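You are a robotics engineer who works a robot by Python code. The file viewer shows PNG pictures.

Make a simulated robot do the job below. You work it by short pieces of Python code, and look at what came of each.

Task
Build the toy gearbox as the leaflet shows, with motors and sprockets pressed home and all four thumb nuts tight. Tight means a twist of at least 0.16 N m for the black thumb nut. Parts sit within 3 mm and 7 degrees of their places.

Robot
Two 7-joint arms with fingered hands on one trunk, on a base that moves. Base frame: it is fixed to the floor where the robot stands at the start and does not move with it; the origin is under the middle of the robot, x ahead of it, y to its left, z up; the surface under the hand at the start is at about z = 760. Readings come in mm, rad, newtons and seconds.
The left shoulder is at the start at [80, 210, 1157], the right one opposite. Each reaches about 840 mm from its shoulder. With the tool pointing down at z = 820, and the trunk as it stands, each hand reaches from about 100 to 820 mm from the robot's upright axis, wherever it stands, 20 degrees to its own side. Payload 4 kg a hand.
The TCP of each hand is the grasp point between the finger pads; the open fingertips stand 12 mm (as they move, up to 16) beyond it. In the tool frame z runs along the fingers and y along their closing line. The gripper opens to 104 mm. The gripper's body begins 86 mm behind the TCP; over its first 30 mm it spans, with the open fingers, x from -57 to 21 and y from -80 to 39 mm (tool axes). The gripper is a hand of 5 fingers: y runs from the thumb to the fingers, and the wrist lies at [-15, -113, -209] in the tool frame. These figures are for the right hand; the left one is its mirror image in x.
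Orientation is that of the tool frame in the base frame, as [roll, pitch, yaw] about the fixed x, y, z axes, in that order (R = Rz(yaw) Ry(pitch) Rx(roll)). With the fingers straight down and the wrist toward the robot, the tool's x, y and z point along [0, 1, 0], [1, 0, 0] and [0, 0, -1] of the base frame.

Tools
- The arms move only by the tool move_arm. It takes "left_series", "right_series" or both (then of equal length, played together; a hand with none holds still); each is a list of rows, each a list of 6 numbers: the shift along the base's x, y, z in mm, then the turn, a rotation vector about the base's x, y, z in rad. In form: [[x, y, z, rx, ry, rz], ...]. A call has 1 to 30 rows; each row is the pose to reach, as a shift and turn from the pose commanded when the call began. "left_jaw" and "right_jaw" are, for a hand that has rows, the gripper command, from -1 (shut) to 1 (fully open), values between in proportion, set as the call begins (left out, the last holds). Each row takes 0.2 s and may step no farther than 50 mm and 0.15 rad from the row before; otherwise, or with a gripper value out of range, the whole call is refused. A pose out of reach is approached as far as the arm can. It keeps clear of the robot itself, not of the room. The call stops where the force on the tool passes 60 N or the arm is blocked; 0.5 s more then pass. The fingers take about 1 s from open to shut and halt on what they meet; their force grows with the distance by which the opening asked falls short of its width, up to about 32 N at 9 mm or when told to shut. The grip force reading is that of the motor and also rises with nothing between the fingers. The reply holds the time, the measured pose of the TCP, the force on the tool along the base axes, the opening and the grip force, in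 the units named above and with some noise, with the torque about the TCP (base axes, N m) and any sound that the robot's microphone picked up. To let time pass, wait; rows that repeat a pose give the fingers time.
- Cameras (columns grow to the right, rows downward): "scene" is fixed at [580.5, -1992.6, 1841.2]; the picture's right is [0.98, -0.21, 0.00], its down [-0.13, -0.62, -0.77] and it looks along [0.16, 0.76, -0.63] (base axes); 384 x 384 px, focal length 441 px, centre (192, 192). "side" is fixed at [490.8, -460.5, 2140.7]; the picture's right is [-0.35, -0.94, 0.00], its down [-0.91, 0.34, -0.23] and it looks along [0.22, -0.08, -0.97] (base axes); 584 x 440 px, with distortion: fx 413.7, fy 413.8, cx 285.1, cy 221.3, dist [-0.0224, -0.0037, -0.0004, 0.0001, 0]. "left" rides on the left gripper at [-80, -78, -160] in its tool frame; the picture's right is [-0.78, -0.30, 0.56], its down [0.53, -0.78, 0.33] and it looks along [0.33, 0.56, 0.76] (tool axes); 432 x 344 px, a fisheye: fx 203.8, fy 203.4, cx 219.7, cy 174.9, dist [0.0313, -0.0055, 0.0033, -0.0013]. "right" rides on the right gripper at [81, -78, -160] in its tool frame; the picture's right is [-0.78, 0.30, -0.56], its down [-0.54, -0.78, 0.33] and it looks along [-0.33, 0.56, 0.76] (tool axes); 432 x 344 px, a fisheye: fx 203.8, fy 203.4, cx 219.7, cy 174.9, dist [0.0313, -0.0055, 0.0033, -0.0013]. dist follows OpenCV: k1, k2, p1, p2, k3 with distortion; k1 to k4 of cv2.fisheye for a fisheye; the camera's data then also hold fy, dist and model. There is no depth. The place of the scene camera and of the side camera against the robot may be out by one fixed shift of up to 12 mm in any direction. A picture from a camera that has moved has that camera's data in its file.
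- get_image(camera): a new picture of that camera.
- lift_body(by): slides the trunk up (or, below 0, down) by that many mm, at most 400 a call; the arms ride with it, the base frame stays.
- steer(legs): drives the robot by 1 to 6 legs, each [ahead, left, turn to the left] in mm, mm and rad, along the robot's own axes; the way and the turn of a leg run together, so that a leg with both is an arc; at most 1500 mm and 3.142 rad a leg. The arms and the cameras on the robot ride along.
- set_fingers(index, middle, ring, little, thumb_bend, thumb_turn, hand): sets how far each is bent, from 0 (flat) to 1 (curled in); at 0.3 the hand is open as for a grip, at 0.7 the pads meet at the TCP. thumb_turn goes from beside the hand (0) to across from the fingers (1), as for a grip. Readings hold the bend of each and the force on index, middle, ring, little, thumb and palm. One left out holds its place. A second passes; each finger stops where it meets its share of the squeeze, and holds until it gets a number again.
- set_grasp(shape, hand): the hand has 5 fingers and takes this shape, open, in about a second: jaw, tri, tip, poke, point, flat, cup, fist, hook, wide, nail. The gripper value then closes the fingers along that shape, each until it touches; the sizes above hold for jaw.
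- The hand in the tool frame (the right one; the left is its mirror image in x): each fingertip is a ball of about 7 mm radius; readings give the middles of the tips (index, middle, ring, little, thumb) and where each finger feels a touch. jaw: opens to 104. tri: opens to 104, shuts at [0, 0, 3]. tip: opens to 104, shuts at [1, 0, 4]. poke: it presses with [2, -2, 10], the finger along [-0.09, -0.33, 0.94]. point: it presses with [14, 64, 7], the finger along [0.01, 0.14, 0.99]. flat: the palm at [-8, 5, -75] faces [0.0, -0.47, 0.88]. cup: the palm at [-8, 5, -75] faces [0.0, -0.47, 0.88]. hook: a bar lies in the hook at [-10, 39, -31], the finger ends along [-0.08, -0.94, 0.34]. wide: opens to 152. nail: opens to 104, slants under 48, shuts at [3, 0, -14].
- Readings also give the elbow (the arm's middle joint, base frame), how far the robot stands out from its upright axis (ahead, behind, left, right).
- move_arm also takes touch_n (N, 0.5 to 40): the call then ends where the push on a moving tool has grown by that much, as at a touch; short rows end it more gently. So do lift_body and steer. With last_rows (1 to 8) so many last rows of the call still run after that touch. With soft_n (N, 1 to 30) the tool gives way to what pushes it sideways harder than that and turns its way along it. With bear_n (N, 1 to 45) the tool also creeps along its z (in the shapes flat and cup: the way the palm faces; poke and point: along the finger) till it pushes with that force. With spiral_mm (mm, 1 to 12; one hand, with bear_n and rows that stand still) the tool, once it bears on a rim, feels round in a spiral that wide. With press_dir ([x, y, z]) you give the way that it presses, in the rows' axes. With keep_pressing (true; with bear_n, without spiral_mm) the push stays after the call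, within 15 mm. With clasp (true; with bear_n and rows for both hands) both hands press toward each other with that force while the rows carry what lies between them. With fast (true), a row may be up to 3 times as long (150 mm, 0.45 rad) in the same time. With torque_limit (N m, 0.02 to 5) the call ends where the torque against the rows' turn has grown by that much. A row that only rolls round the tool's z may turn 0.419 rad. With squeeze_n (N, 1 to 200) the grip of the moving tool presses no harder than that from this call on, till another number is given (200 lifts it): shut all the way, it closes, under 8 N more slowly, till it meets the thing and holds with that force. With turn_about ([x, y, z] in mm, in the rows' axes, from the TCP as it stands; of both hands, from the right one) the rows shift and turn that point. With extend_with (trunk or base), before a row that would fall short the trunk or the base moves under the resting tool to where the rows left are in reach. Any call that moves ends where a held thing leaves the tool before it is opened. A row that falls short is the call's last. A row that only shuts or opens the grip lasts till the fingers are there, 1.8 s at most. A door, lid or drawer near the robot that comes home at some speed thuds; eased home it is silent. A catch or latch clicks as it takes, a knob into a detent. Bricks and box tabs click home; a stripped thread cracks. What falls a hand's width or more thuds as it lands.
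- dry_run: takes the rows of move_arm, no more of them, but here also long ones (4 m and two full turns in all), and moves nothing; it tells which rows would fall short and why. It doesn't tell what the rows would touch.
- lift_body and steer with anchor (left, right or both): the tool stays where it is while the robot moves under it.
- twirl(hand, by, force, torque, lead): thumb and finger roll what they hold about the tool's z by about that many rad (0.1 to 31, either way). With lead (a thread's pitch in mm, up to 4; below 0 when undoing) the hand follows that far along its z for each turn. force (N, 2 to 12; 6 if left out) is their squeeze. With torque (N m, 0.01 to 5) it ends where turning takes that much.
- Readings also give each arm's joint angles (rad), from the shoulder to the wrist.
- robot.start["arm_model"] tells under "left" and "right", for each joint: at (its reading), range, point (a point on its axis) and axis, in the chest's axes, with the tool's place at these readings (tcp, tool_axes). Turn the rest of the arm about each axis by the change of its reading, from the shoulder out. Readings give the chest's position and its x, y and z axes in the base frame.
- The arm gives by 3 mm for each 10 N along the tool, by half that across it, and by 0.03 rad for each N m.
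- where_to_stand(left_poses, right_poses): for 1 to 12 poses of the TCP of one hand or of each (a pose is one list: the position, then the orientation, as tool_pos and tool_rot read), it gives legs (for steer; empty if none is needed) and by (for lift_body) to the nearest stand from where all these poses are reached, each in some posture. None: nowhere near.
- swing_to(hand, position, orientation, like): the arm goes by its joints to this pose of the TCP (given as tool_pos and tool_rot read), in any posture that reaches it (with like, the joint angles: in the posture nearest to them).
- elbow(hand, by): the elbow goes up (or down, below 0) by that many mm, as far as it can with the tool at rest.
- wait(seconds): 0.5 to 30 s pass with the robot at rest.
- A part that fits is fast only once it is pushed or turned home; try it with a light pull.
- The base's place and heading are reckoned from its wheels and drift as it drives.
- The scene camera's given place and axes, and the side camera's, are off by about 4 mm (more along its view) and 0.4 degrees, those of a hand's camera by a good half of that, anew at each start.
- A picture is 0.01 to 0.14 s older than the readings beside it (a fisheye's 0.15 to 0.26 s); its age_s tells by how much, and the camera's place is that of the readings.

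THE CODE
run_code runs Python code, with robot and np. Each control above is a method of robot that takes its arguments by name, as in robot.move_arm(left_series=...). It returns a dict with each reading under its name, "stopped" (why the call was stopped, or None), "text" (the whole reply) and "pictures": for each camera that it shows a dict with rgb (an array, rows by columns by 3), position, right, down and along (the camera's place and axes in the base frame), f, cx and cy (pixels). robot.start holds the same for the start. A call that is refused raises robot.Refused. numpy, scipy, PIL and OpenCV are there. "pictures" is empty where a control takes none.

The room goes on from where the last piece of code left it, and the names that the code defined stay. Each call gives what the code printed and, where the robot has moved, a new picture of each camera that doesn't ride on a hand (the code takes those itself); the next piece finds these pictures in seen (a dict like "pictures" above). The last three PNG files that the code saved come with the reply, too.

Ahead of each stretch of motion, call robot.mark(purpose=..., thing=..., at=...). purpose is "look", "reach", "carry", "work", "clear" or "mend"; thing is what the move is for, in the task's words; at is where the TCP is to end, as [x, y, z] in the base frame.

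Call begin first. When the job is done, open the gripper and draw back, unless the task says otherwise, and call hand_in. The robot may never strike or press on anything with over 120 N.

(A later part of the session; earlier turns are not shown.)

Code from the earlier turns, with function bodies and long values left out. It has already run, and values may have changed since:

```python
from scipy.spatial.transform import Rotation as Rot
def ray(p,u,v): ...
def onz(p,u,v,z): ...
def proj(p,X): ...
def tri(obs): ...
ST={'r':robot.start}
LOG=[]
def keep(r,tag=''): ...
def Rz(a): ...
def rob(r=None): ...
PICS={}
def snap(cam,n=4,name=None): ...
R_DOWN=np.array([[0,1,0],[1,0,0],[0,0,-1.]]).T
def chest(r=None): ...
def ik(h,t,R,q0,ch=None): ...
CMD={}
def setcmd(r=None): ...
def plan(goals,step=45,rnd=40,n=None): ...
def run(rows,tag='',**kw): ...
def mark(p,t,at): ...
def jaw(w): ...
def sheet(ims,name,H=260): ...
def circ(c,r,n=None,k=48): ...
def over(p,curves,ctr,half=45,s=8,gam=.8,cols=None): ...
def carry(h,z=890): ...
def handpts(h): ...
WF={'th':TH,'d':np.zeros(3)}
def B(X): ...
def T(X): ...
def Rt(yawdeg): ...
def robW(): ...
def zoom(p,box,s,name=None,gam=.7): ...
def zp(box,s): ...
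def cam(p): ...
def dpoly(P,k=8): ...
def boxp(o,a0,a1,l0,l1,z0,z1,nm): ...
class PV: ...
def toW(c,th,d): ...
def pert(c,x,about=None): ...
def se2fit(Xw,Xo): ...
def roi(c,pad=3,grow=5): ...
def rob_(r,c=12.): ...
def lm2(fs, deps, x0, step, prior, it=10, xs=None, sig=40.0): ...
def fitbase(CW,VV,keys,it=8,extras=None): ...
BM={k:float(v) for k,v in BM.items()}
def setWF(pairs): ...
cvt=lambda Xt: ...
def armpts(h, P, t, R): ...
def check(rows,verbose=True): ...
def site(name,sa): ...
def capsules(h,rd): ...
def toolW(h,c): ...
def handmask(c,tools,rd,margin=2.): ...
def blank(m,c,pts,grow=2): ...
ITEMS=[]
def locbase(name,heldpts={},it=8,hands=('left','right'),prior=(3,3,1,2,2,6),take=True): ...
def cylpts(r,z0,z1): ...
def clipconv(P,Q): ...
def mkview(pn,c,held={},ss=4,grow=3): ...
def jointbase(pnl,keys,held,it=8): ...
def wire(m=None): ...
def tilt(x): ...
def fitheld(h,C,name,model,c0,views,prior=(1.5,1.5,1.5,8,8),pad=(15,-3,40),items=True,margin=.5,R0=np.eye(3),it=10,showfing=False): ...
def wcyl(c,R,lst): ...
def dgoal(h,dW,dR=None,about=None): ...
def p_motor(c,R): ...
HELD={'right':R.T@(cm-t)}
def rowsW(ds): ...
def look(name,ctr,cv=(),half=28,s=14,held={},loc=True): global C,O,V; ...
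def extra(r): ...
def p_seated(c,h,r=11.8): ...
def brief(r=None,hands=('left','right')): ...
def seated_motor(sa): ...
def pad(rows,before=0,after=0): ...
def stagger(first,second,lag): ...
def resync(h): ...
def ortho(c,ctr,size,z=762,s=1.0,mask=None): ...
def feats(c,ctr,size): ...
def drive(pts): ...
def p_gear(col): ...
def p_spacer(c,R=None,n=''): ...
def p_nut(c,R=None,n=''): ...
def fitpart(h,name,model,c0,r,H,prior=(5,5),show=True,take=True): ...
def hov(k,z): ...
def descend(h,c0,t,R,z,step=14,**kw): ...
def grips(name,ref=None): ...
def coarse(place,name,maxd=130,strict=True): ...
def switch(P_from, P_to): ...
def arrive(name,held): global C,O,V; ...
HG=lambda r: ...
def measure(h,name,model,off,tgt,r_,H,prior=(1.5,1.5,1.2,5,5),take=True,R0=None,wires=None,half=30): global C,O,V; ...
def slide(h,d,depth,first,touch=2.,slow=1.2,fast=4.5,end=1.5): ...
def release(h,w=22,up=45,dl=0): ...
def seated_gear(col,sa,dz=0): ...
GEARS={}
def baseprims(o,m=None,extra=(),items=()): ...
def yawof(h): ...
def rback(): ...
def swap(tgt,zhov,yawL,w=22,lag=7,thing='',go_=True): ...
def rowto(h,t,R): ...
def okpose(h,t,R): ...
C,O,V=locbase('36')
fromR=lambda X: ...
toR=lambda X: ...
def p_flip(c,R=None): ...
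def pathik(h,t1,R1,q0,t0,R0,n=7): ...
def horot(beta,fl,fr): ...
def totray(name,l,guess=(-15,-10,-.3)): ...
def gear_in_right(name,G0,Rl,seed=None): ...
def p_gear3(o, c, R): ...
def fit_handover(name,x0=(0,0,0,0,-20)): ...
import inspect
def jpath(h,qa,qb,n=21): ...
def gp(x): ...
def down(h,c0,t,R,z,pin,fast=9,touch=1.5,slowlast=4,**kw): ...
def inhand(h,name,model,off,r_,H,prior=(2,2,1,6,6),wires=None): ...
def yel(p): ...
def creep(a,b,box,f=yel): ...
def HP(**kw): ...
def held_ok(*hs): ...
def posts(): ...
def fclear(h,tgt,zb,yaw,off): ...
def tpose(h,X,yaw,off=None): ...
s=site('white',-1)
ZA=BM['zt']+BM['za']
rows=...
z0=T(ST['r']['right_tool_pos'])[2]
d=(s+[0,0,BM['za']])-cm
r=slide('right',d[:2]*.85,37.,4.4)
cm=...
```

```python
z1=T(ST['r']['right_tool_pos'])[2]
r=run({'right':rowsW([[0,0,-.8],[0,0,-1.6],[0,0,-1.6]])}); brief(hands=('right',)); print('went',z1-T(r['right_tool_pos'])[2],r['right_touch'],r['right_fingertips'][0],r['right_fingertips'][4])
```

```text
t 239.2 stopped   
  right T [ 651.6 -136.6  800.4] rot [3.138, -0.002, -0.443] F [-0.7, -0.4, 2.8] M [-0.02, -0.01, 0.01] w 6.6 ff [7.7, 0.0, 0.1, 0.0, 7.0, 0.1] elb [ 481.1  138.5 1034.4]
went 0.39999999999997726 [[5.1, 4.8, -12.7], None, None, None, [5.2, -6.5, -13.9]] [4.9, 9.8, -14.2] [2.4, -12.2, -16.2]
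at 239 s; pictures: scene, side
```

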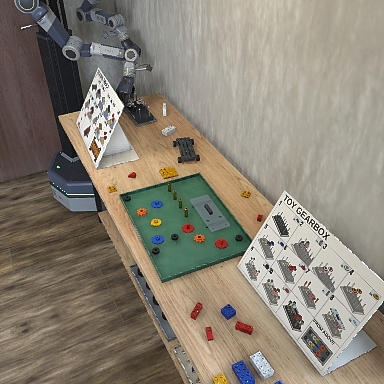

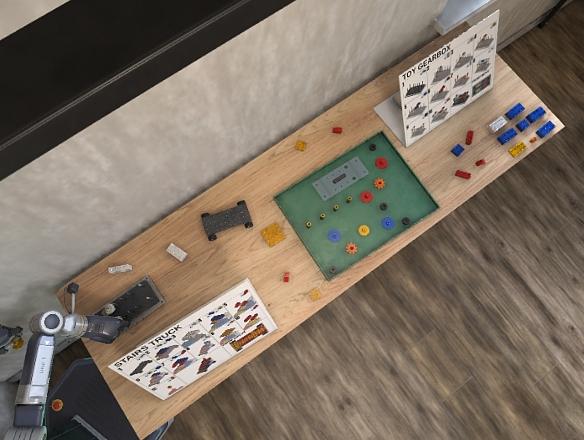

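```python
GEARS['white',-1]=1.
print(ITEMS)
def rback2(up=50):
    t=T(CMD['right'][0]); yw=yawof('right'); z=max(878,t[2]+up)
    return [(B([t[0],t[1],z-12]),Rt(yw)),(B([t[0]-12,min(t[1]+50,-70),z+8]),Rt(yw*.8-19)),(B([560,5,892]),Rt(-95)),carry('right')]
def lback2(up=50):
    t=T(CMD['left'][0]); yw=yawof('left'); z=max(878,t[2]+up)
    return [(B([t[0],t[1],z-12]),Rt(yw)),(B([t[0]+8,t[1]+45,z+8]),Rt(yw*.8-14)),carry('left')]
def lin(s,zb,yaw,off=None): return [(B([735,-10,890]),Rt((yaw-72)/2)),tpose('left',[s[0]+2,s[1]+16,zb+22],yaw,off),tpose('left',[s[0],s[1],zb],yaw,off)]
def rin(s,zb,yaw,off=None): return [(B((560,5,890)),Rt(-95 if yaw<-72 else -58)),tpose('right',[s[0],s[1]+14,zb+22],yaw,off),tpose('right',[s[0],s[1],zb],yaw,off)]
def swap2(hout,gout,hin,gin,w,thing,at,lag=6,go_=True,lead=((0,0,0),(0,0,.5),(0,0,2.5))):
    ra=plan({hout:gout},45,25); ra[hout]=np.r_[rowsW(lead),ra[hout][ra[hout][:,2]>2.6]]
    rb=plan({hin:gin},42,30); d0=check(ra,False)
    for lg in range(lag,lag+14):
        rows=stagger(ra,rb,lg); dm=check(rows,False)
        if dm>min(25,d0-1): break
    print('lag',lg,len(rows['left'])); check(rows); assert len(rows['left'])<=30
    if not go_: return rows
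    mark('carry',thing,at); r=run(rows,**{hout+'_jaw':jaw(w)}); brief(); return r
s=site('yellow',1)
rows=swap2('right',rback2(),'left',lin(s,ZA+6,-32),16,'yellow gear',None,go_=False); print(np.round(rows['right'][:8,:3],1).tolist())
```

```text
28.5,  788.7],
       [ 660.2, -127.6,  788.7],
       [ 662.4, -126.2,  788.7],
       [ 664.3, -124.3,  788.7],
       [ 665.7, -122.1,  788.7],
       [ 666.6, -119.6,  788.7],
       [ 666.9, -117. ,  799.2],
       [ 666.6, -114.3,  799.2],
       [ 665.7, -111.9,  799.2],
       [ 664.3, -109.6,  799.2],
       [ 662.4, -107.7,  799.2],
       [ 660.2, -106.3,  799.2],
       [ 657.7, -105.5,  799.2],
       [ 655.1, -105.2,  799.2],
       [ 652.4, -105.5,  799.2],
       [ 649.9, -106.3,  799.2],
       [ 647.7, -107.7,  799.2],
       [ 645.8, -109.6,  799.2],
       [ 644.4, -111.9,  799.2],
       [ 643.6, -114.3,  799.2],
       [ 643.3, -117. ,  799.2],
       [ 643.6, -119.6,  799.2],
       [ 644.4, -122.1,  799.2],
       [ 645.8, -124.3,  799.2],
       [ 647.7, -126.2,  799.2],
       [ 649.9, -127.6,  799.2],
       [ 652.4, -128.5,  799.2],
       [ 655.1, -128.8,  799.2],
       [ 657.7, -128.5,  799.2],
       [ 660.2, -127.6,  799.2],
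       [ 662.4, -126.2,  799.2],
       [ 664.3, -124.3,  799.2],
       [ 665.7, -122.1,  799.2],
       [ 666.6, -119.6,  799.2]]), 'mside'), ('p', array([[ 666.9, -117. ,  799.2],
       [ 666.6, -114.3,  799.2],
       [ 665.7, -111.9,  799.2],
       [ 664.3, -109.6,  799.2],
       [ 662.4, -107.7,  799.2],
       [ 660.2, -106.3,  799.2],
       [ 657.7, -105.5,  799.2],
       [ 655.1, -105.2,  799.2],
       [ 652.4, -105.5,  799.2],
       [ 649.9, -106.3,  799.2],
       [ 647.7, -107.7,  799.2],
       [ 645.8, -109.6,  799.2],
       [ 644.4, -111.9,  799.2],
       [ 643.6, -114.3,  799.2],
       [ 643.3, -117. ,  799.2],
       [ 643.6, -119.6,  799.2],
       [ 644.4, -122.1,  799.2],
       [ 645.8, -124.3,  799.2],
       [ 647.7, -126.2,  799.2],
       [ 649.9, -127.6,  799.2],
       [ 652.4, -128.5,  799.2],
       [ 655.1, -128.8,  799.2],
       [ 657.7, -128.5,  799.2],
       [ 660.2, -127.6,  799.2],
       [ 662.4, -126.2,  799.2],
       [ 664.3, -124.3,  799.2],
       [ 665.7, -122.1,  799.2],
       [ 666.6, -119.6,  799.2]]), 'mtop'), ('h', array([[ 660.8, -117. ,  799.2],
       [ 660.6, -115.7,  799.2],
       [ 660.2, -114.5,  799.2],
       [ 659.5, -113.4,  799.2],
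       [ 658.6, -112.5,  799.2],
       [ 657.5, -111.8,  799.2],
       [ 656.3, -111.4,  799.2],
       [ 655.1, -111.3,  799.2],
       [ 653.8, -111.4,  799.2],
       [ 652.6, -111.8,  799.2],
       [ 651.5, -112.5,  799.2],
       [ 650.6, -113.4,  799.2],
       [ 649.9, -114.5,  799.2],
       [ 649.5, -115.7,  799.2],
       [ 649.4, -117. ,  799.2],
       [ 649.5, -118.2,  799.2],
       [ 649.9, -119.4,  799.2],
       [ 650.6, -120.5,  799.2],
       [ 651.5, -121.4,  799.2],
       [ 652.6, -122.1,  799.2],
       [ 653.8, -122.5,  799.2],
       [ 655.1, -122.7,  799.2],
       [ 656.3, -122.5,  799.2],
       [ 657.5, -122.1,  799.2],
       [ 658.6, -121.4,  799.2],
       [ 659.5, -120.5,  799.2],
       [ 660.2, -119.4,  799.2],
       [ 660.6, -118.2,  799.2],
       [ 660.8, -117. ,  805.2],
       [ 660.6, -115.7,  805.2],
       [ 660.2, -114.5,  805.2],
       [ 659.5, -113.4,  805.2],
       [ 658.6, -112.5,  805.2],
       [ 657.5, -111.8,  805.2],
       [ 656.3, -111.4,  805.2],
       [ 655.1, -111.3,  805.2],
       [ 653.8, -111.4,  805.2],
       [ 652.6, -111.8,  805.2],
       [ 651.5, -112.5,  805.2],
       [ 650.6, -113.4,  805.2],
       [ 649.9, -114.5,  805.2],
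       [ 649.5, -115.7,  805.2],
       [ 649.4, -117. ,  805.2],
       [ 649.5, -118.2,  805.2],
       [ 649.9, -119.4,  805.2],
       [ 650.6, -120.5,  805.2],
       [ 651.5, -121.4,  805.2],
       [ 652.6, -122.1,  805.2],
       [ 653.8, -122.5,  805.2],
       [ 655.1, -122.7,  805.2],
       [ 656.3, -122.5,  805.2],
       [ 657.5, -122.1,  805.2],
       [ 658.6, -121.4,  805.2],
       [ 659.5, -120.5,  805.2],
       [ 660.2, -119.4,  805.2],
       [ 660.6, -118.2,  805.2]]), 'pside'), ('p', array([[ 660.8, -117. ,  805.2],
       [ 660.6, -115.7,  805.2],
       [ 660.2, -114.5,  805.2],
       [ 659.5, -113.4,  805.2],
       [ 658.6, -112.5,  805.2],
       [ 657.5, -111.8,  805.2],
       [ 656.3, -111.4,  805.2],
       [ 655.1, -111.3,  805.2],
       [ 653.8, -111.4,  805.2],
       [ 652.6, -111.8,  805.2],
       [ 651.5, -112.5,  805.2],
       [ 650.6, -113.4,  805.2],
       [ 649.9, -114.5,  805.2],
       [ 649.5, -115.7,  805.2],
       [ 649.4, -117. ,  805.2],
       [ 649.5, -118.2,  805.2],
       [ 649.9, -119.4,  805.2],
       [ 650.6, -120.5,  805.2],
       [ 651.5, -121.4,  805.2],
       [ 652.6, -122.1,  805.2],
       [ 653.8, -122.5,  805.2],
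       [ 655.1, -122.7,  805.2],
       [ 656.3, -122.5,  805.2],
       [ 657.5, -122.1,  805.2],
       [ 658.6, -121.4,  805.2],
       [ 659.5, -120.5,  805.2],
       [ 660.2, -119.4,  805.2],
       [ 660.6, -118.2,  805.2]]), 'pside'), ('h', array([[ 660.8, -117. ,  805.2],
       [ 660.6, -115.7,  805.2],
       [ 660.2, -114.5,  805.2],
       [ 659.5, -113.4,  805.2],
       [ 658.6, -112.5,  805.2],
       [ 657.5, -111.8,  805.2],
       [ 656.3, -111.4,  805.2],
       [ 655.1, -111.3,  805.2],
       [ 653.8, -111.4,  805.2],
       [ 652.6, -111.8,  805.2],
       [ 651.5, -112.5,  805.2],
       [ 650.6, -113.4,  805.2],
       [ 649.9, -114.5,  805.2],
       [ 649.5, -115.7,  805.2],
       [ 649.4, -117. ,  805.2],
       [ 649.5, -118.2,  805.2],
       [ 649.9, -119.4,  805.2],
       [ 650.6, -120.5,  805.2],
       [ 651.5, -121.4,  805.2],
       [ 652.6, -122.1,  805.2],
       [ 653.8, -122.5,  805.2],
       [ 655.1, -122.7,  805.2],
       [ 656.3, -122.5,  805.2],
       [ 657.5, -122.1,  805.2],
       [ 658.6, -121.4,  805.2],
       [ 659.5, -120.5,  805.2],
       [ 660.2, -119.4,  805.2],
       [ 660.6, -118.2,  805.2],
       [ 658.6, -117. ,  807.7],
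       [ 658.5, -116.2,  807.7],
       [ 658.2, -115.5,  807.7],
       [ 657.8, -114.8,  807.7],
       [ 657.2, -114.2,  807.7],
       [ 656.6, -113.8,  807.7],
       [ 655.8, -113.6,  807.7],
       [ 655.1, -113.5,  807.7],
       [ 654.3, -113.6,  807.7],
       [ 653.5, -113.8,  807.7],
       [ 652.9, -114.2,  807.7],
       [ 652.3, -114.8,  807.7],
       [ 651.9, -115.5,  807.7],
       [ 651.6, -116.2,  807.7],
       [ 651.6, -117. ,  807.7],
       [ 651.6, -117.8,  807.7],
       [ 651.9, -118.5,  807.7],
       [ 652.3, -119.2,  807.7],
       [ 652.9, -119.7,  807.7],
       [ 653.5, -120.1,  807.7],
       [ 654.3, -120.4,  807.7],
       [ 655.1, -120.5,  807.7],
       [ 655.8, -120.4,  807.7],
       [ 656.6, -120.1,  807.7],
       [ 657.2, -119.7,  807.7],
       [ 657.8, -119.2,  807.7],
       [ 658.2, -118.5,  807.7],
       [ 658.5, -117.8,  807.7]]), 'ptop'), ('p', array([[ 658.6, -117. ,  807.7],
       [ 658.5, -116.2,  807.7],
       [ 658.2, -115.5,  807.7],
       [ 657.8, -114.8,  807.7],
       [ 657.2, -114.2,  807.7],
       [ 656.6, -113.8,  807.7],
       [ 655.8, -113.6,  807.7],
       [ 655.1, -113.5,  807.7],
       [ 654.3, -113.6,  807.7],
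       [ 653.5, -113.8,  807.7],
       [ 652.9, -114.2,  807.7],
       [ 652.3, -114.8,  807.7],
       [ 651.9, -115.5,  807.7],
       [ 651.6, -116.2,  807.7],
       [ 651.6, -117. ,  807.7],
       [ 651.6, -117.8,  807.7],
       [ 651.9, -118.5,  807.7],
       [ 652.3, -119.2,  807.7],
       [ 652.9, -119.7,  807.7],
       [ 653.5, -120.1,  807.7],
       [ 654.3, -120.4,  807.7],
       [ 655.1, -120.5,  807.7],
       [ 655.8, -120.4,  807.7],
       [ 656.6, -120.1,  807.7],
       [ 657.2, -119.7,  807.7],
       [ 657.8, -119.2,  807.7],
       [ 658.2, -118.5,  807.7],
       [ 658.5, -117.8,  807.7]]), 'ptop')])]
lag 11 21
left leaf/wall/table [ 54.1  48.1 167.1] ik 0.0 elbow [ 725.8  195.9 1000.8]
right leaf/wall/table [ 48.8  90.7 167.8] ik 0.0 elbow [  48.2  160.1 1144.8]
arm-arm 29
[[0.0, 0.0, 0.0], [0.0, 0.0, 0.5], [0.0, 0.0, 2.5], [0.0, 0.0, 13.4], [-0.1, 0.1, 43.5], [-9.7, 15.0, 73.4], [-31.2, 43.7, 86.1], [-54.4, 58.3, 88.3]]
at 239 s; pictures: none, as the robot has not moved
```

```python
r=swap2('right',rback2(),'left',lin(s,ZA+6,-32),17,'yellow gear',tpose('left',[s[0],s[1],BM['zt']+19],-32)[0],lead=((0,0,0),(0,0,.3),(0,0,1),(0,0,2.5))); held_ok('left')
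cm,Rm=measure('left','67',p_gear('yellow'),HELD['left'],s+[0,0,BM['za']],18.4,12.6,prior=(1,1,.7,4,4),wires=[(18.4,0),(18.4,4),(1.9,12.6)],half=36)
sheet([over(C[g],[circ(site('white',sa)+[0,0,13.3+4],15.4) for sa in(1,-1)]+[circ(site('white',sa)+[0,0,13.3+12.6],6.6) for sa in(1,-1)],site('white',0)+[0,0,17],half=40,s=10,gam=.7) for g in C],'fit2.png',780)
```

```text
lag 12 22
left leaf/wall/table [ 54.1  48.1 167.1] ik 0.0 elbow [ 725.8  195.9 1000.8]
right leaf/wall/table [ 48.8  90.7 167.8] ik 0.0 elbow [  48.2  160.1 1144.8]
arm-arm 29
t 243.5 stopped stopped in row 16 (left hand): the held thing left the tool; the comma | HEARD thud
  left T [752.3  53.7 890.1] rot [-3.136, 0.004, 0.822] F [0.3, -0.1, -0.8] M [-0.03, 0.0, 0.02] w 0.0 ff [0.0, 0.0, 0.0, 0.1, 0.1, 0.0] elb [ 665.8  448.1 1026.3]
  right T [470.6  -7.5 891.4] rot [3.14, 0.002, 0.463] F [0.6, 0.3, -0.2] M [-0.05, 0.02, 0.01] w 17.5 ff [0.0, 0.0, 0.0, 0.0, 0.0, 0.0] elb [ 147.2  140.5 1037.5]
 held [('left', 0.0, 0.0, 0.1)]
Traceback (most recent call last):
  File "code119", line 1, in <module>
    r=swap2('right',rback2(),'left',lin(s,ZA+6,-32),17,'yellow gear',tpose('left',[s[0],s[1],BM['zt']+19],-32)[0],lead=((0,0,0),(0,0,.3),(0,0,1),(0,0,2.5))); held_ok('left')
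                                                                                                                                                              ~~~~~~~^^^^^^^^
  File "code110", line 4, in held_ok
    r=ST['r']; ok=all(min(r[h+'_finger forces'][0],r[h+'_finger forces'][4])>1.2 for h in hs); print(' held',[(h,r[h+'_gripper_width'],r[h+'_finger forces'][0],r[h+'_finger forces'][4]) for h in hs]); assert ok and not r['stopped']
                                                                                                                                                                                                                ^^^^^^^^^^^^^^^^^^^^^^^
AssertionError
at 244 s; pictures: scene, side
```

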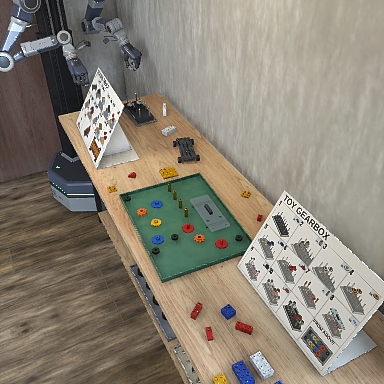

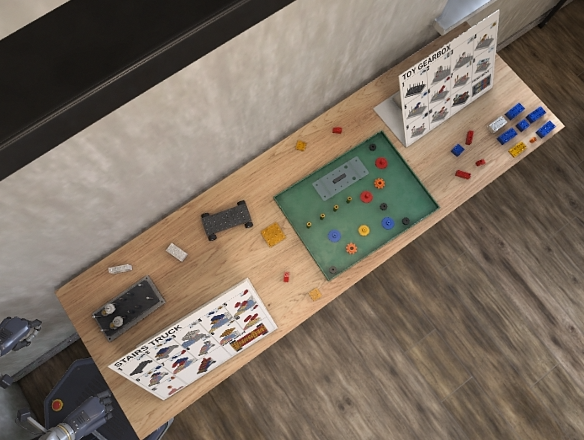

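```python
print(ST['r']['stopped'],ST['r'].get('heard')); extra(ST['r']); setcmd()
for c_ in('left','right','side','scene'): snap(c_,4,c_[:2]+'68')
PICS['l68']=PICS['le68']; PICS['r68']=PICS['ri68']
sheet([zoom(PICS['l68'],(0,0,432,344),2),zoom(PICS['r68'],(0,0,432,344),2)],'fit.png',630)
sheet([zoom(PICS['si68'],(0,280,200,440),4),zoom(PICS['sc68'],(0,100,160,260),4)],'fit2.png',640)
```

```text
stopped in row 16 (left hand): the held thing left the tool; the commanded pose is now the measured one thud
['heard: thud', 'stopped in row 16 (left hand): the held thing left the tool; the commanded pose is now the measured one']
at 244 s; pictures: fit.png, fit2.png
```

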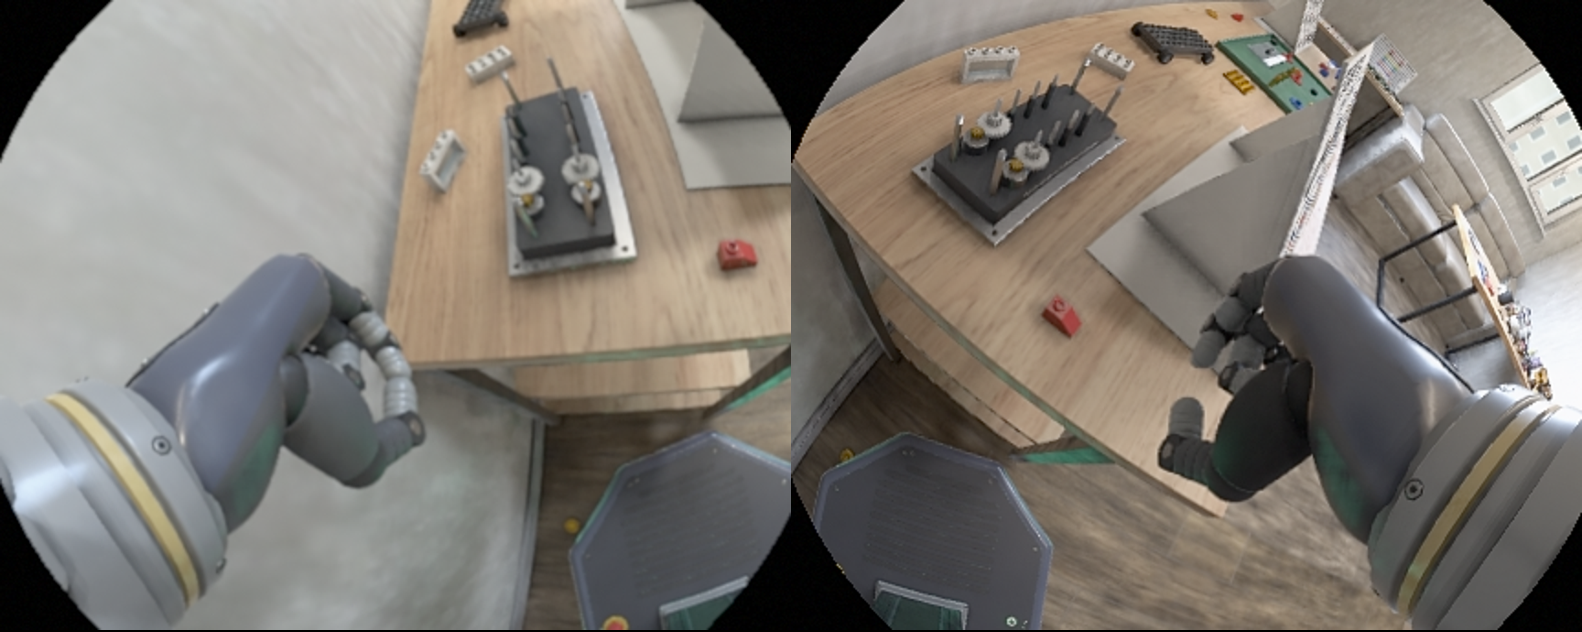

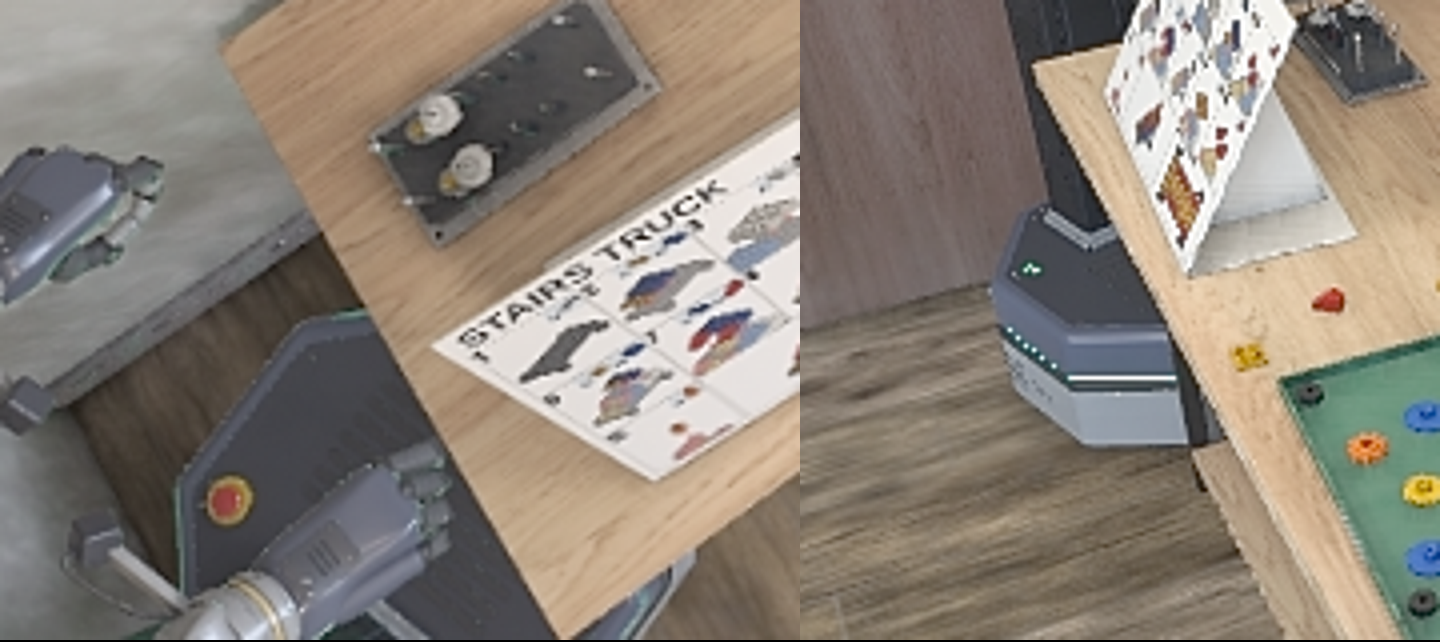

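```python
cl=toW(cam(PICS['l68']),WF['th'],WF['d']); cr=toW(cam(PICS['r68']),WF['th'],WF['d'])
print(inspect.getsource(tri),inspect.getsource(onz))
def ycen(p,u,v,r=7):
    I=yel(p)[int(v)-r:int(v)+r+1,int(u)-r:int(u)+r+1]; w=np.clip(I-np.median(I)-15,0,None); yy,xx=np.mgrid[:2*r+1,:2*r+1]; return int(u)-r+(w*xx).sum()/w.sum(),int(v)-r+(w*yy).sum()/w.sum()
a=ycen(PICS['l68'],312,287); b=ycen(PICS['r68'],31,249); print(a,b)
print(onz(cl,*a,4),onz(cr,*b,4),tri([(cl,*a),(cr,*b)]))
PICS['l68b']=snap('left',16)
sheet([zoom(PICS['l68b'],(297,272,327,302),20),zoom(PICS['l68b'],(250,200,400,344),4)],'fit.png',600)
print(robW(), ST['r']['stands out'])
for uv in((290,300),(294,260),(297,235),(285,335)): print(uv,onz(cl,*uv,0))
```

```text
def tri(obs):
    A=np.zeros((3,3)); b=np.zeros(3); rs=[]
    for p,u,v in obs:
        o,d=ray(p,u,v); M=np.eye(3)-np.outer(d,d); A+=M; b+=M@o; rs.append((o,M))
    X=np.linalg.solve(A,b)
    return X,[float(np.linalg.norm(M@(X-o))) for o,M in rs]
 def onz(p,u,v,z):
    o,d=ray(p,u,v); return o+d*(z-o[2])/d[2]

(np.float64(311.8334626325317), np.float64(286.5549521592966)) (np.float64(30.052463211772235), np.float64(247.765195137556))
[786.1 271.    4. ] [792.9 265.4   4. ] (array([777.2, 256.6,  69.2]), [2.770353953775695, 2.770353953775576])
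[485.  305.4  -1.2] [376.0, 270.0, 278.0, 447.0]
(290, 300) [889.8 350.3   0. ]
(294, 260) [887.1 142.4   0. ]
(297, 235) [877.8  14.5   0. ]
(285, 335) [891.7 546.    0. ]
at 244 s; pictures: fit.png
```

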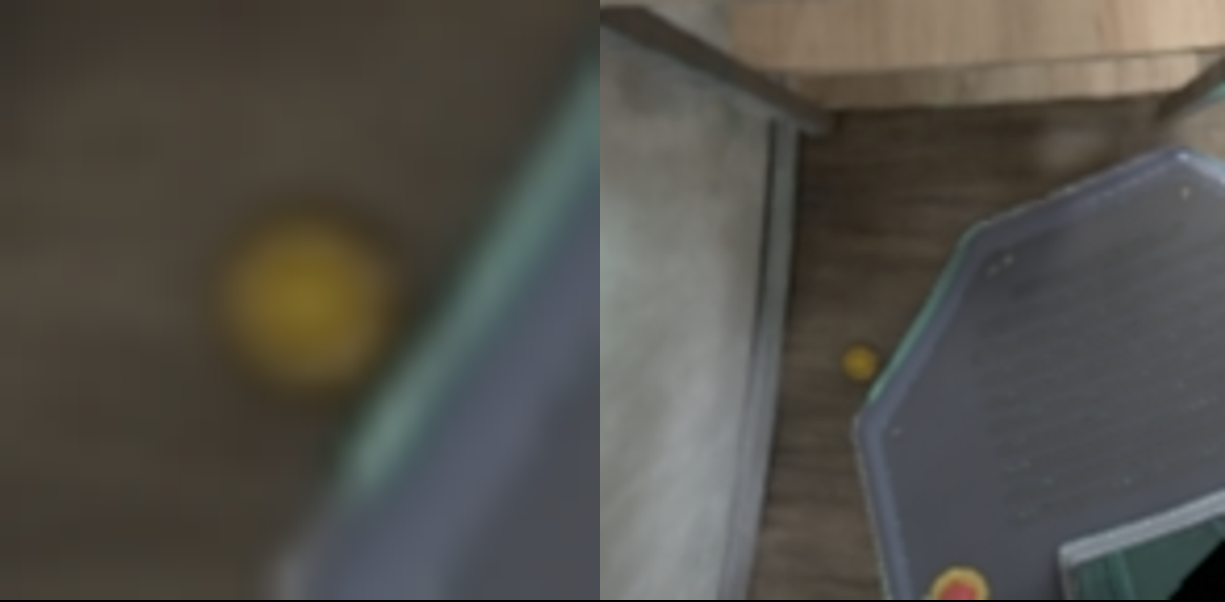

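```python
print(min(e_[1]['left_tool_pos'][2] for e_ in LOG if 'left_tool_pos' in e_[1]))
GF=np.array([787.,270.,0])
rr=ST['r']; c0_,Rc0=chest(); P0=rob(); chR=Rz(P0[2]).T@(c0_-[P0[0],P0[1],0]); print('chest in robot',chR)
for ah in(480,520,560):
  for low in (560,620,655):
    ch=(np.array([chR[0],chR[1],chR[2]-low]),np.eye(3)); qq,e,P=ik('right',np.array([ah,-55,-4.]),R_DOWN,np.array([.3,.6,0,.9,0,-.8,0]),ch)
    print(ah,low,round(e,1),np.round(qq,2).tolist(),'elbow',P[3],'wrist',P[5])
Xo=B(GF+[0,0,-3]); print(robot.where_to_stand(right_poses=[[*Xo,*Rot.from_matrix(Rt(0)).as_euler('xyz')]])['text'])
# base outline from the left picture
for uv in((344,255),(314,305),(395,237),(316,300),(322,340)): 
    for z in(300,): X=onz(cl,*uv,z); print(uv,X,(X[:2]-robW()[:2])@Rz(robW()[2])[:2,:2])
```

```text
263.9
chest in robot [  -0.5    7.  1285. ]
480 560 10.9 [-0.4, 0.54, -0.82, 0.03, -0.92, -0.26, 2.08] elbow [ 212.8 -160.7  460.7] wrist [361.4 -73.4 214.4]
480 620 0.0 [-0.33, 0.3, -0.19, 0.61, -0.66, -0.42, 1.07] elbow [ 144.6 -183.8  373.1] wrist [366.6 -70.  205.3]
480 655 0.0 [-0.27, 0.23, -0.24, 0.84, -0.5, -0.54, 0.88] elbow [ 125.1 -194.7  333.8] wrist [366.6 -70.  205.2]
520 560 30.7 [-0.36, 0.58, -0.76, 0.03, -0.86, -0.23, 1.92] elbow [ 225.1 -162.4  467.2] wrist [389.7 -78.9 229.8]
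520 620 0.0 [-0.33, 0.47, -0.18, 0.38, -0.7, -0.34, 1.11] elbow [ 189.8 -168.2  389. ] wrist [406.6 -70.  205.3]
520 655 0.0 [-0.3, 0.37, -0.16, 0.66, -0.48, -0.49, 0.83] elbow [ 162.9 -179.2  343.3] wrist [406.6 -70.  205.3]
560 560 52.3 [-0.32, 0.63, -0.7, 0.03, -0.8, -0.2, 1.75] elbow [ 236.  -163.7  473.5] wrist [414.5 -84.2 245.1]
560 620 5.9 [-0.33, 0.69, -0.52, 0.03, -0.62, -0.23, 1.4] elbow [ 247.8 -154.5  423.1] wrist [442.5 -71.9 209.4]
560 655 0.0 [-0.31, 0.54, -0.13, 0.41, -0.51, -0.4, 0.85] elbow [ 208.6 -164.   363.1] wrist [446.6 -70.  205.3]
legs: [[-75.0, -150.0, 0.0], [0.0, 0.0, 1.571]]
by: -600.0
(344, 255) [640.3 107.  300. ] [237.5  84.2]
(314, 305) [731.4 284.6 300. ] [ 98. 227.]
(395, 237) [461.   57.3 300. ] [ 227.6 -101.6]
(316, 300) [726.4 265.9 300. ] [114.2 216.3]
(322, 340) [685.3 414.3 300. ] [-39.6 224.5]
at 244 s; pictures: scene, side
```

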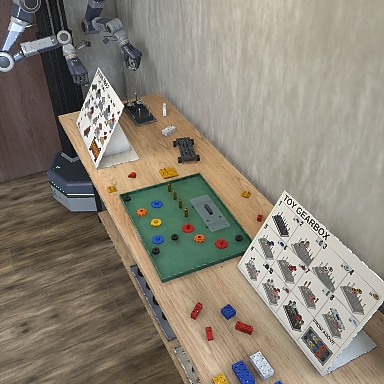

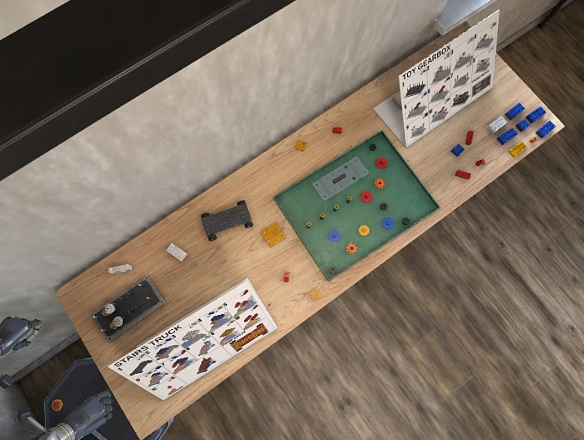

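```python
mark('mend','yellow gear',B(GF))
drive([(420,312,-71.5),(300,328,12)])
def floorfind(name,guess):
    out={}
    for h in('left','right'):
        p=snap(h,4,h[0]+name); c=toW(cam(p),WF['th'],WF['d']); u,v=proj(c,guess)[0]; out[h]=(p,c,u,v)
    return out
ff=floorfind('69',GF); sheet([over(ff[h][1],[circ(GF,18.4)],GF,half=150,s=3) for h in ff],'fit.png',760); brief()
```

```text
t 251.3 stopped in leg 2: the robot was blocked (the scanner: something stands in an arm's way); the commanded pose is now the measured one  odo [372.4 341. ] -33.0 w 0.0 17.5
t 251.3 stopped stopped in leg 2: the robot was blocked (the scanner: something stands  
  left T [740.3 302.5 889.9] rot [-3.135, 0.003, 1.488] F [-0.2, -0.3, 0.3] M [0.01, -0.04, -0.01] w 0.0 ff [0.1, 0.0, 0.0, 0.0, 0.1, 0.0] elb [ 428.   562.5 1027.9]
  right T [554.6  81.  889.5] rot [3.141, 0.0, 1.129] F [-0.6, 0.2, 0.5] M [-0.03, 0.0, 0.01] w 17.5 ff [0.0, 0.0, 0.1, 0.0, 0.0, 0.0] elb [ 206.1    4.  1035.6]
at 251 s; pictures: scene, side, fit.png
```

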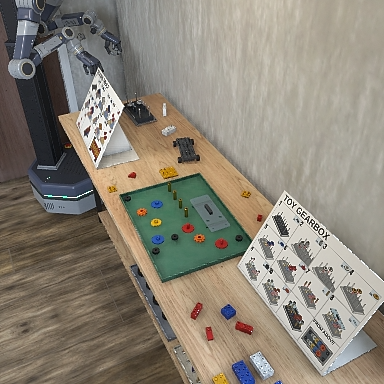

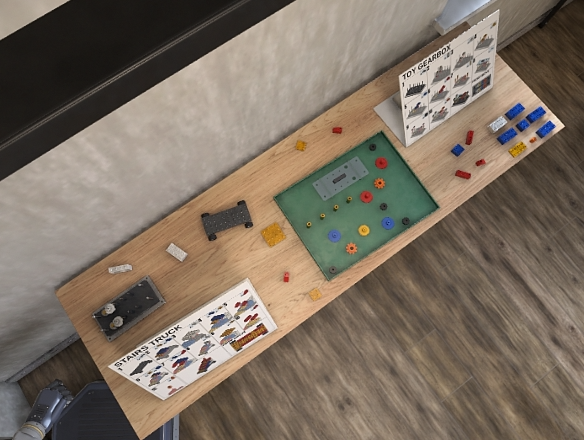

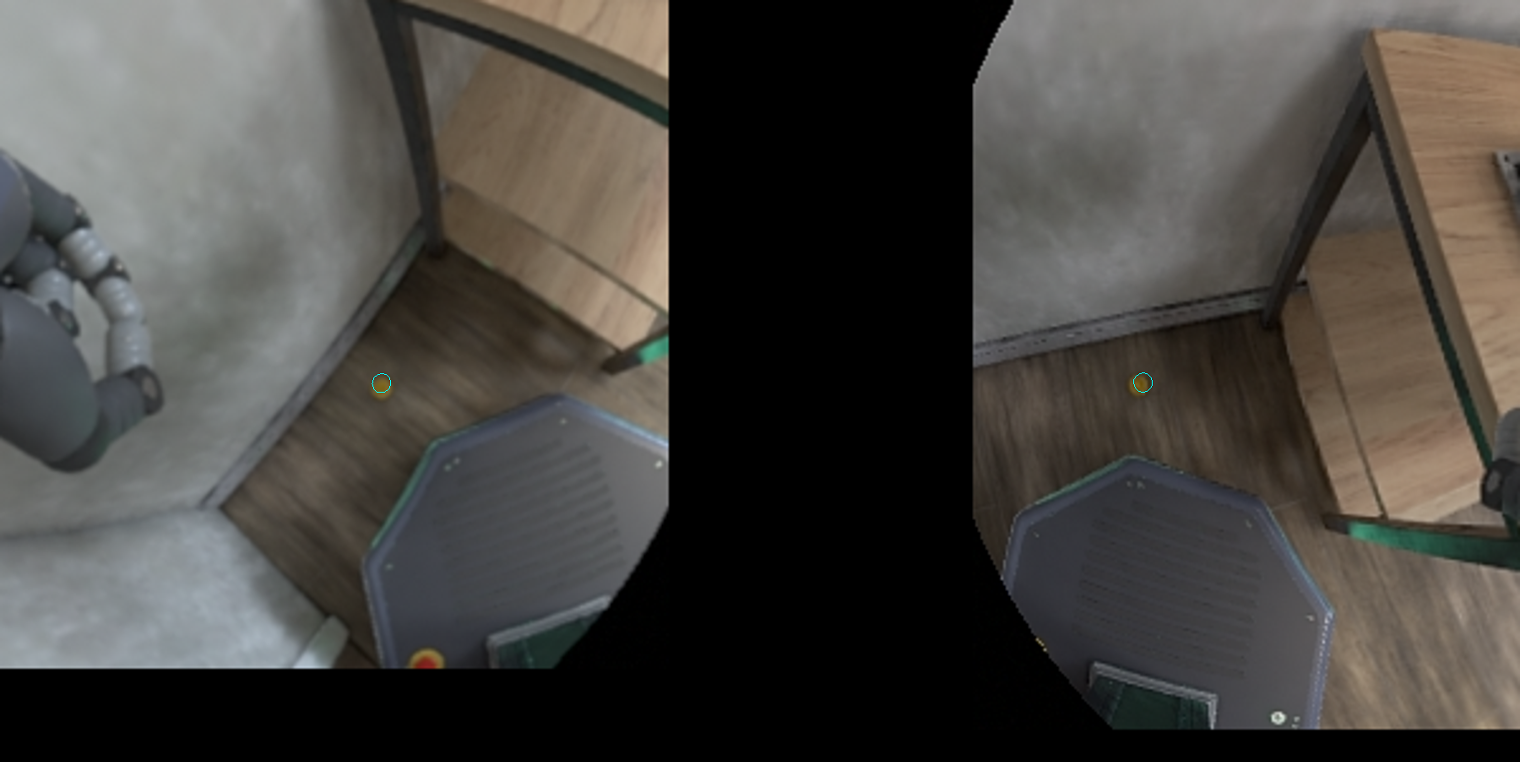

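```python
for h in('left','right'):
    p,c,u,v=ff[h]; a=ycen(p,u,v+1); print(h,a,onz(c,*a,4))
p,c,u,v=ff['left']; k=300/760
for name,uv in(('corner',(218,507)),('frame',(348,630)),('frame2',(332,617)),('leg',(437,252)),('leg2',(612,370)),('wall',(280,570)),('skirt',(330,380))):
    print(name,onz(c,int(u)-150+uv[0]*k,int(v)-150+uv[1]*k,0))
sc=toW(snap('scene',4),WF['th'],WF['d']) if False else None
ps=snap('scene',6); pd=snap('side',6)
sheet([zoom(ps,(0,0,170,230),4),zoom(pd,(0,280,200,440),4)],'fit.png',760)
sheet([zoom(ff['left'][0],(0,0,432,344),2),zoom(ff['right'][0],(0,0,432,344),2)],'fit2.png',630)
print(ST['r']['stands out'],ST['r']['left_joint angles'],ST['r']['right_joint angles'])
```

```text
left (np.float64(318.27369366671655), np.float64(232.739481958377)) [780.9 276.9   4. ]
right (np.float64(64.99610169491525), np.float64(207.6657627118644)) [783.3 279.9   4. ]
corner [877.  687.2   0. ]
frame [498.2 676.7   0. ]
frame2 [540.7 680.    0. ]
leg [846.4  -7.1   0. ]
leg2 [422.6  -8.    0. ]
wall [686.5 686.1   0. ]
skirt [872.6 328.5   0. ]
[376.0, 270.0, 275.0, 449.0] [0.012, -0.478, -0.225, 2.217, -0.314, -1.141, 0.356] [-1.424, -0.532, 0.41, 2.22, -0.414, -1.531, 1.265]
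at 251 s; pictures: fit.png, fit2.png
```

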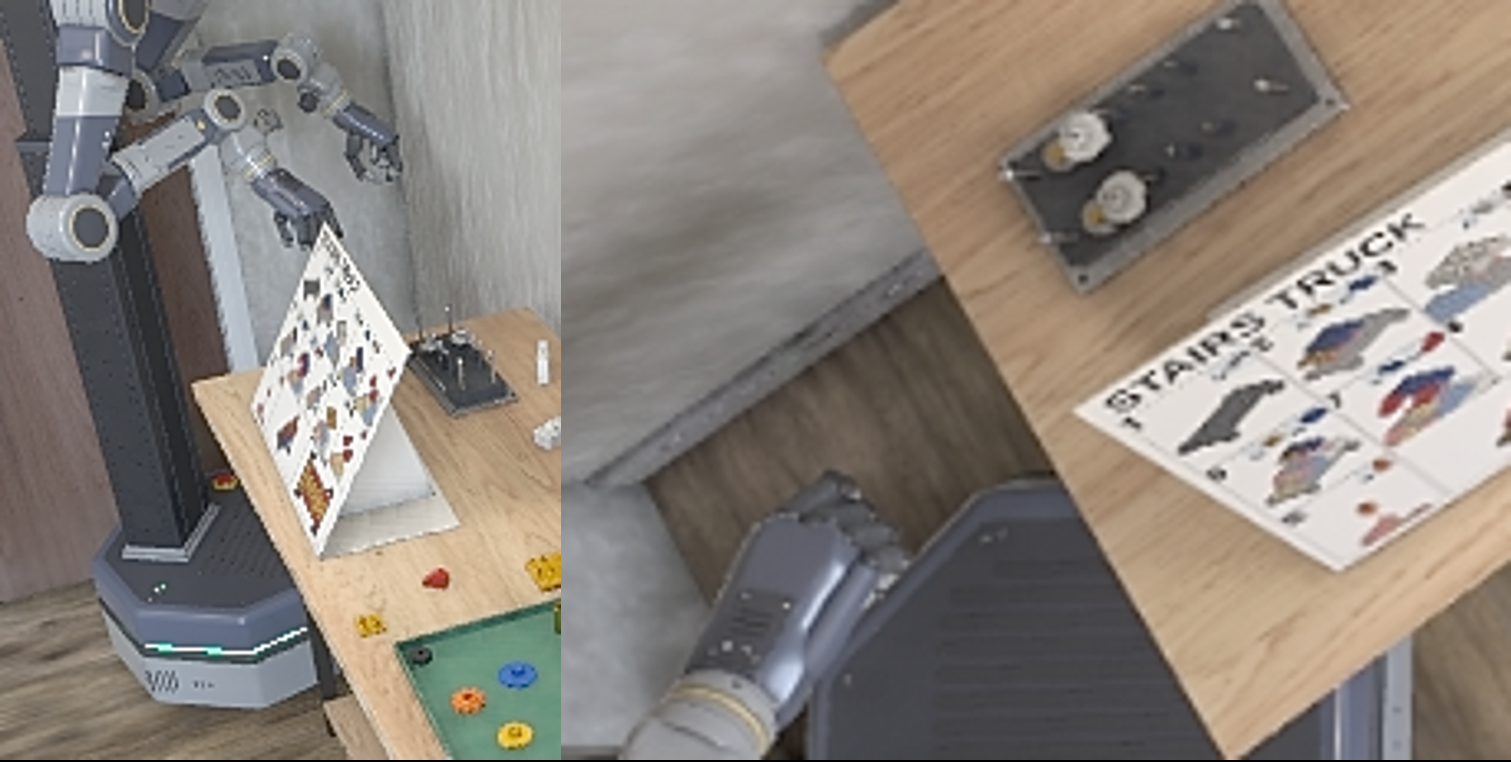

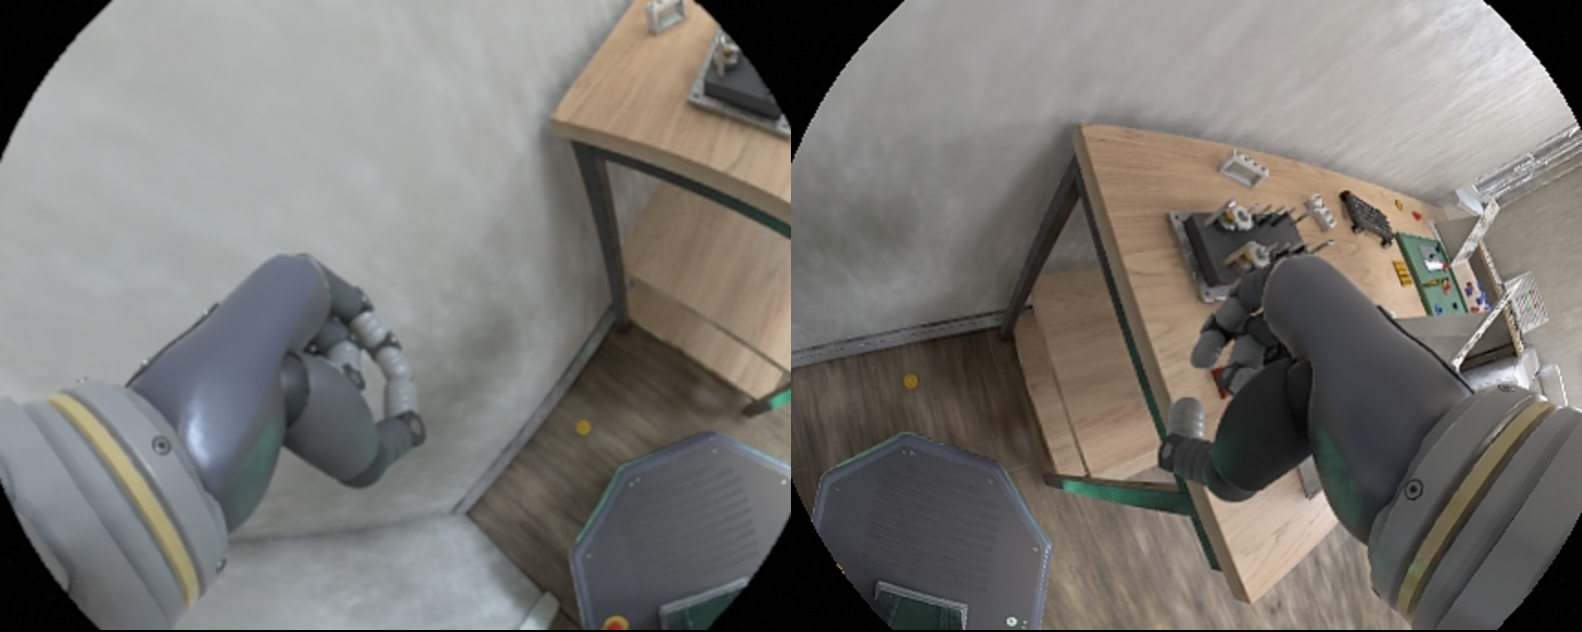

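```python
q=rob(); GF=np.array([782.,278.,0])
sW=toW(PICS['sc68'],WF['th'],WF['d']) if False else None
def hp_(u,v,lp):
    o,d=ray(ps,u,v); o=T(o); d=d@Rz(WF['th']); return o+d*(lp-o[1])/d[1]
print('handle',hp_(36,31,680),hp_(36,31,630),hp_(20,35,630))
Rr=Rz(q[2])@R_DOWN
rows=plan({'left':[(fromR([385,125,790]),Rr)]}); check(rows)
qa=np.array(ST['r']['right_joint angles']); tg=fromR([330,-110,890]); qb,e,P=ik('right',tg,Rr,np.array([.1,-.55,0,2.2,0,-1,-.1])); print(np.round(qb,2).tolist(),e,toR(P[3]),T(P[3]))
for p_ in jpath('right',qa,qb,6): print(T(p_[0]),T(p_[2][3]))
```

```text
handle [539.6 680.  912.4] [529.  630.  929.2] [434.  630.  923.2]
left leaf/wall/table [341.8  43.1 184.8] ik 0.0 elbow [475.4 534.4 999.8]
arm-arm 54
[0.04, -0.42, -0.42, 2.17, -0.37, -1.17, 0.34] 0.008702998101858464 [ -59.3 -211.4 1016.6] [ 207.5  195.9 1016.6]
[552.3  82.4 890.3] [ 207.7    2.6 1034.5]
[538.9  86.1 877.2] [ 183.8   41.3 1031.1]
[537.2  91.8 870.8] [ 172.3   83.7 1027.6]
[547.1  93.9 871.1] [ 173.4  125.8 1024. ]
[565.8  87.5 877.6] [ 185.8  164.2 1020.3]
[589.3  69.1 890. ] [ 207.5  195.9 1016.6]
at 251 s; pictures: none, as the robot has not moved
```

```python
rows=plan({'left':[(fromR([375,165,745]),Rr)]}); check(rows)
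r=run(rows,left_jaw=jaw(20)); brief(hands=('left',))
tg=fromR([325,-45,890]); qb,e,P=ik('right',tg,Rr,np.array([.1,-.45,-.4,2.15,-.4,-1.15,.4])); print(np.round(qb,2).tolist(),e,toR(P[3]),T(P[3]))
Lp=armpts('left',ik('left',*CMD['left'],np.array(r['left_joint angles']))[2],*CMD['left'])
dm=min((lambda A:(np.linalg.norm(A[:,None,:3]-Lp[None,:,:3],axis=2)-A[:,None,3]-Lp[None,:,3]).min())(armpts('right',p_[2],p_[0],p_[1])) for p_ in jpath('right',qa,qb,8)); print('arm-arm',dm)
assert dm>10
r=keep(robot.swing_to(hand='right',position=tg.tolist(),orientation=Rot.from_matrix(Rr).as_euler('xyz').tolist(),like=qb.tolist())); setcmd(); brief(); print(r['stands out'])
```

```text
left leaf/wall/table [376.6  29.7 150.3] ik 0.0 elbow [ 462.5  540.1 1005. ]
arm-arm 57
t 253.6 stopped   
  left T [778.4 275.4 745.1] rot [3.141, -0.003, 1.331] F [-0.4, 0.1, -0.8] M [0.02, 0.02, 0.0] w 19.9 ff [0.1, 0.2, 0.0, 0.1, 0.0, 0.0] elb [ 462.9  541.4 1005.9]
[0.0, -0.29, -0.69, 2.07, -0.56, -1.31, 0.62] 0.005135440747375036 [ -22.6 -221.  1001.1] [ 233.2  167.9 1001.1]
arm-arm 91.05984180711718
t 257.3 stopped   
  left T [778.1 275.9 744.8] rot [3.141, -0.003, 1.331] F [0.0, -0.8, 0.1] M [0.0, 0.0, -0.03] w 19.9 ff [0.0, 0.1, 0.0, 0.0, 0.0, 0.1] elb [ 463.1  541.5 1004.3]
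  right T [621.7 127.7 890.4] rot [3.141, 0.002, 1.332] F [0.3, 0.4, 0.0] M [0.02, -0.02, -0.03] w 17.5 ff [0.0, 0.0, 0.0, 0.0, 0.1, 0.1] elb [234.7 164.4 999.8]
[433.0, 270.0, 277.0, 297.0]
at 257 s; pictures: scene, side
```

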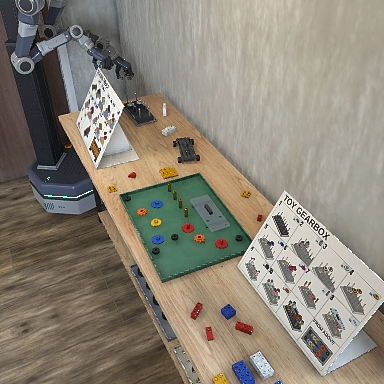

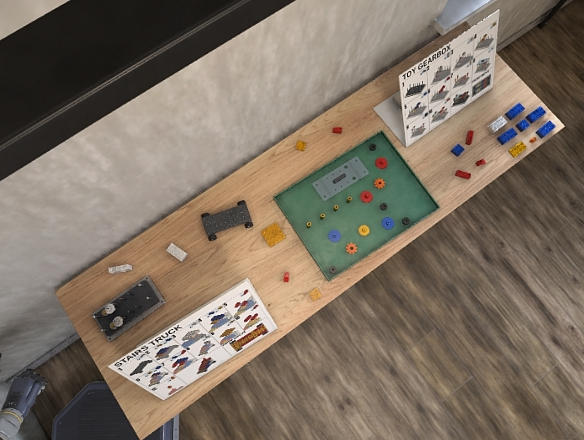

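```python
drive([(310,332,-33)]); assert not ST['r']['stopped']
r=keep(robot.lift_body(by=-330,touch_n=8)) if False else keep(robot.lift_body(by=-330)); setcmd(); brief(); assert not r['stopped']
q=rob(); Rr=Rz(q[2])@R_DOWN
ff=floorfind('70',GF)
for h in('left','right'):
    p,c,u,v=ff[h]; a=ycen(p,u,v,10); print(h,a,onz(c,*a,4))
sheet([over(ff[h][1],[circ(GF,18.4)],GF,half=25,s=12) for h in ff],'fit.png',600); print(toR(B(GF)))
```

```text
t 258.9 None  odo [311.8 332. ] -33.5 w 20.0 17.5
t 263.5 stopped   
  left T [714.9 267.3 418.1] rot [-3.141, -0.001, 1.329] F [0.3, 0.5, 0.0] M [0.0, 0.06, -0.03] w 20.0 ff [0.0, 0.0, 0.1, 0.0, 0.0, 0.1] elb [400.5 529.1 676.5]
  right T [557.7 116.5 560.8] rot [3.142, 0.001, 1.33] F [-0.3, -0.1, -0.3] M [0.03, -0.01, -0.02] w 17.5 ff [0.0, 0.0, 0.0, 0.0, 0.1, 0.0] elb [171.3 156.2 673.1]
left (np.float64(283.19552817704766), np.float64(229.3730647632085)) [782.1 278.1   4. ]
right (np.float64(77.28964326812428), np.float64(179.3547756041427)) [773.3 274.    4. ]
[421.5 214.8   0. ]
at 263 s; pictures: scene, side, fit.png
```

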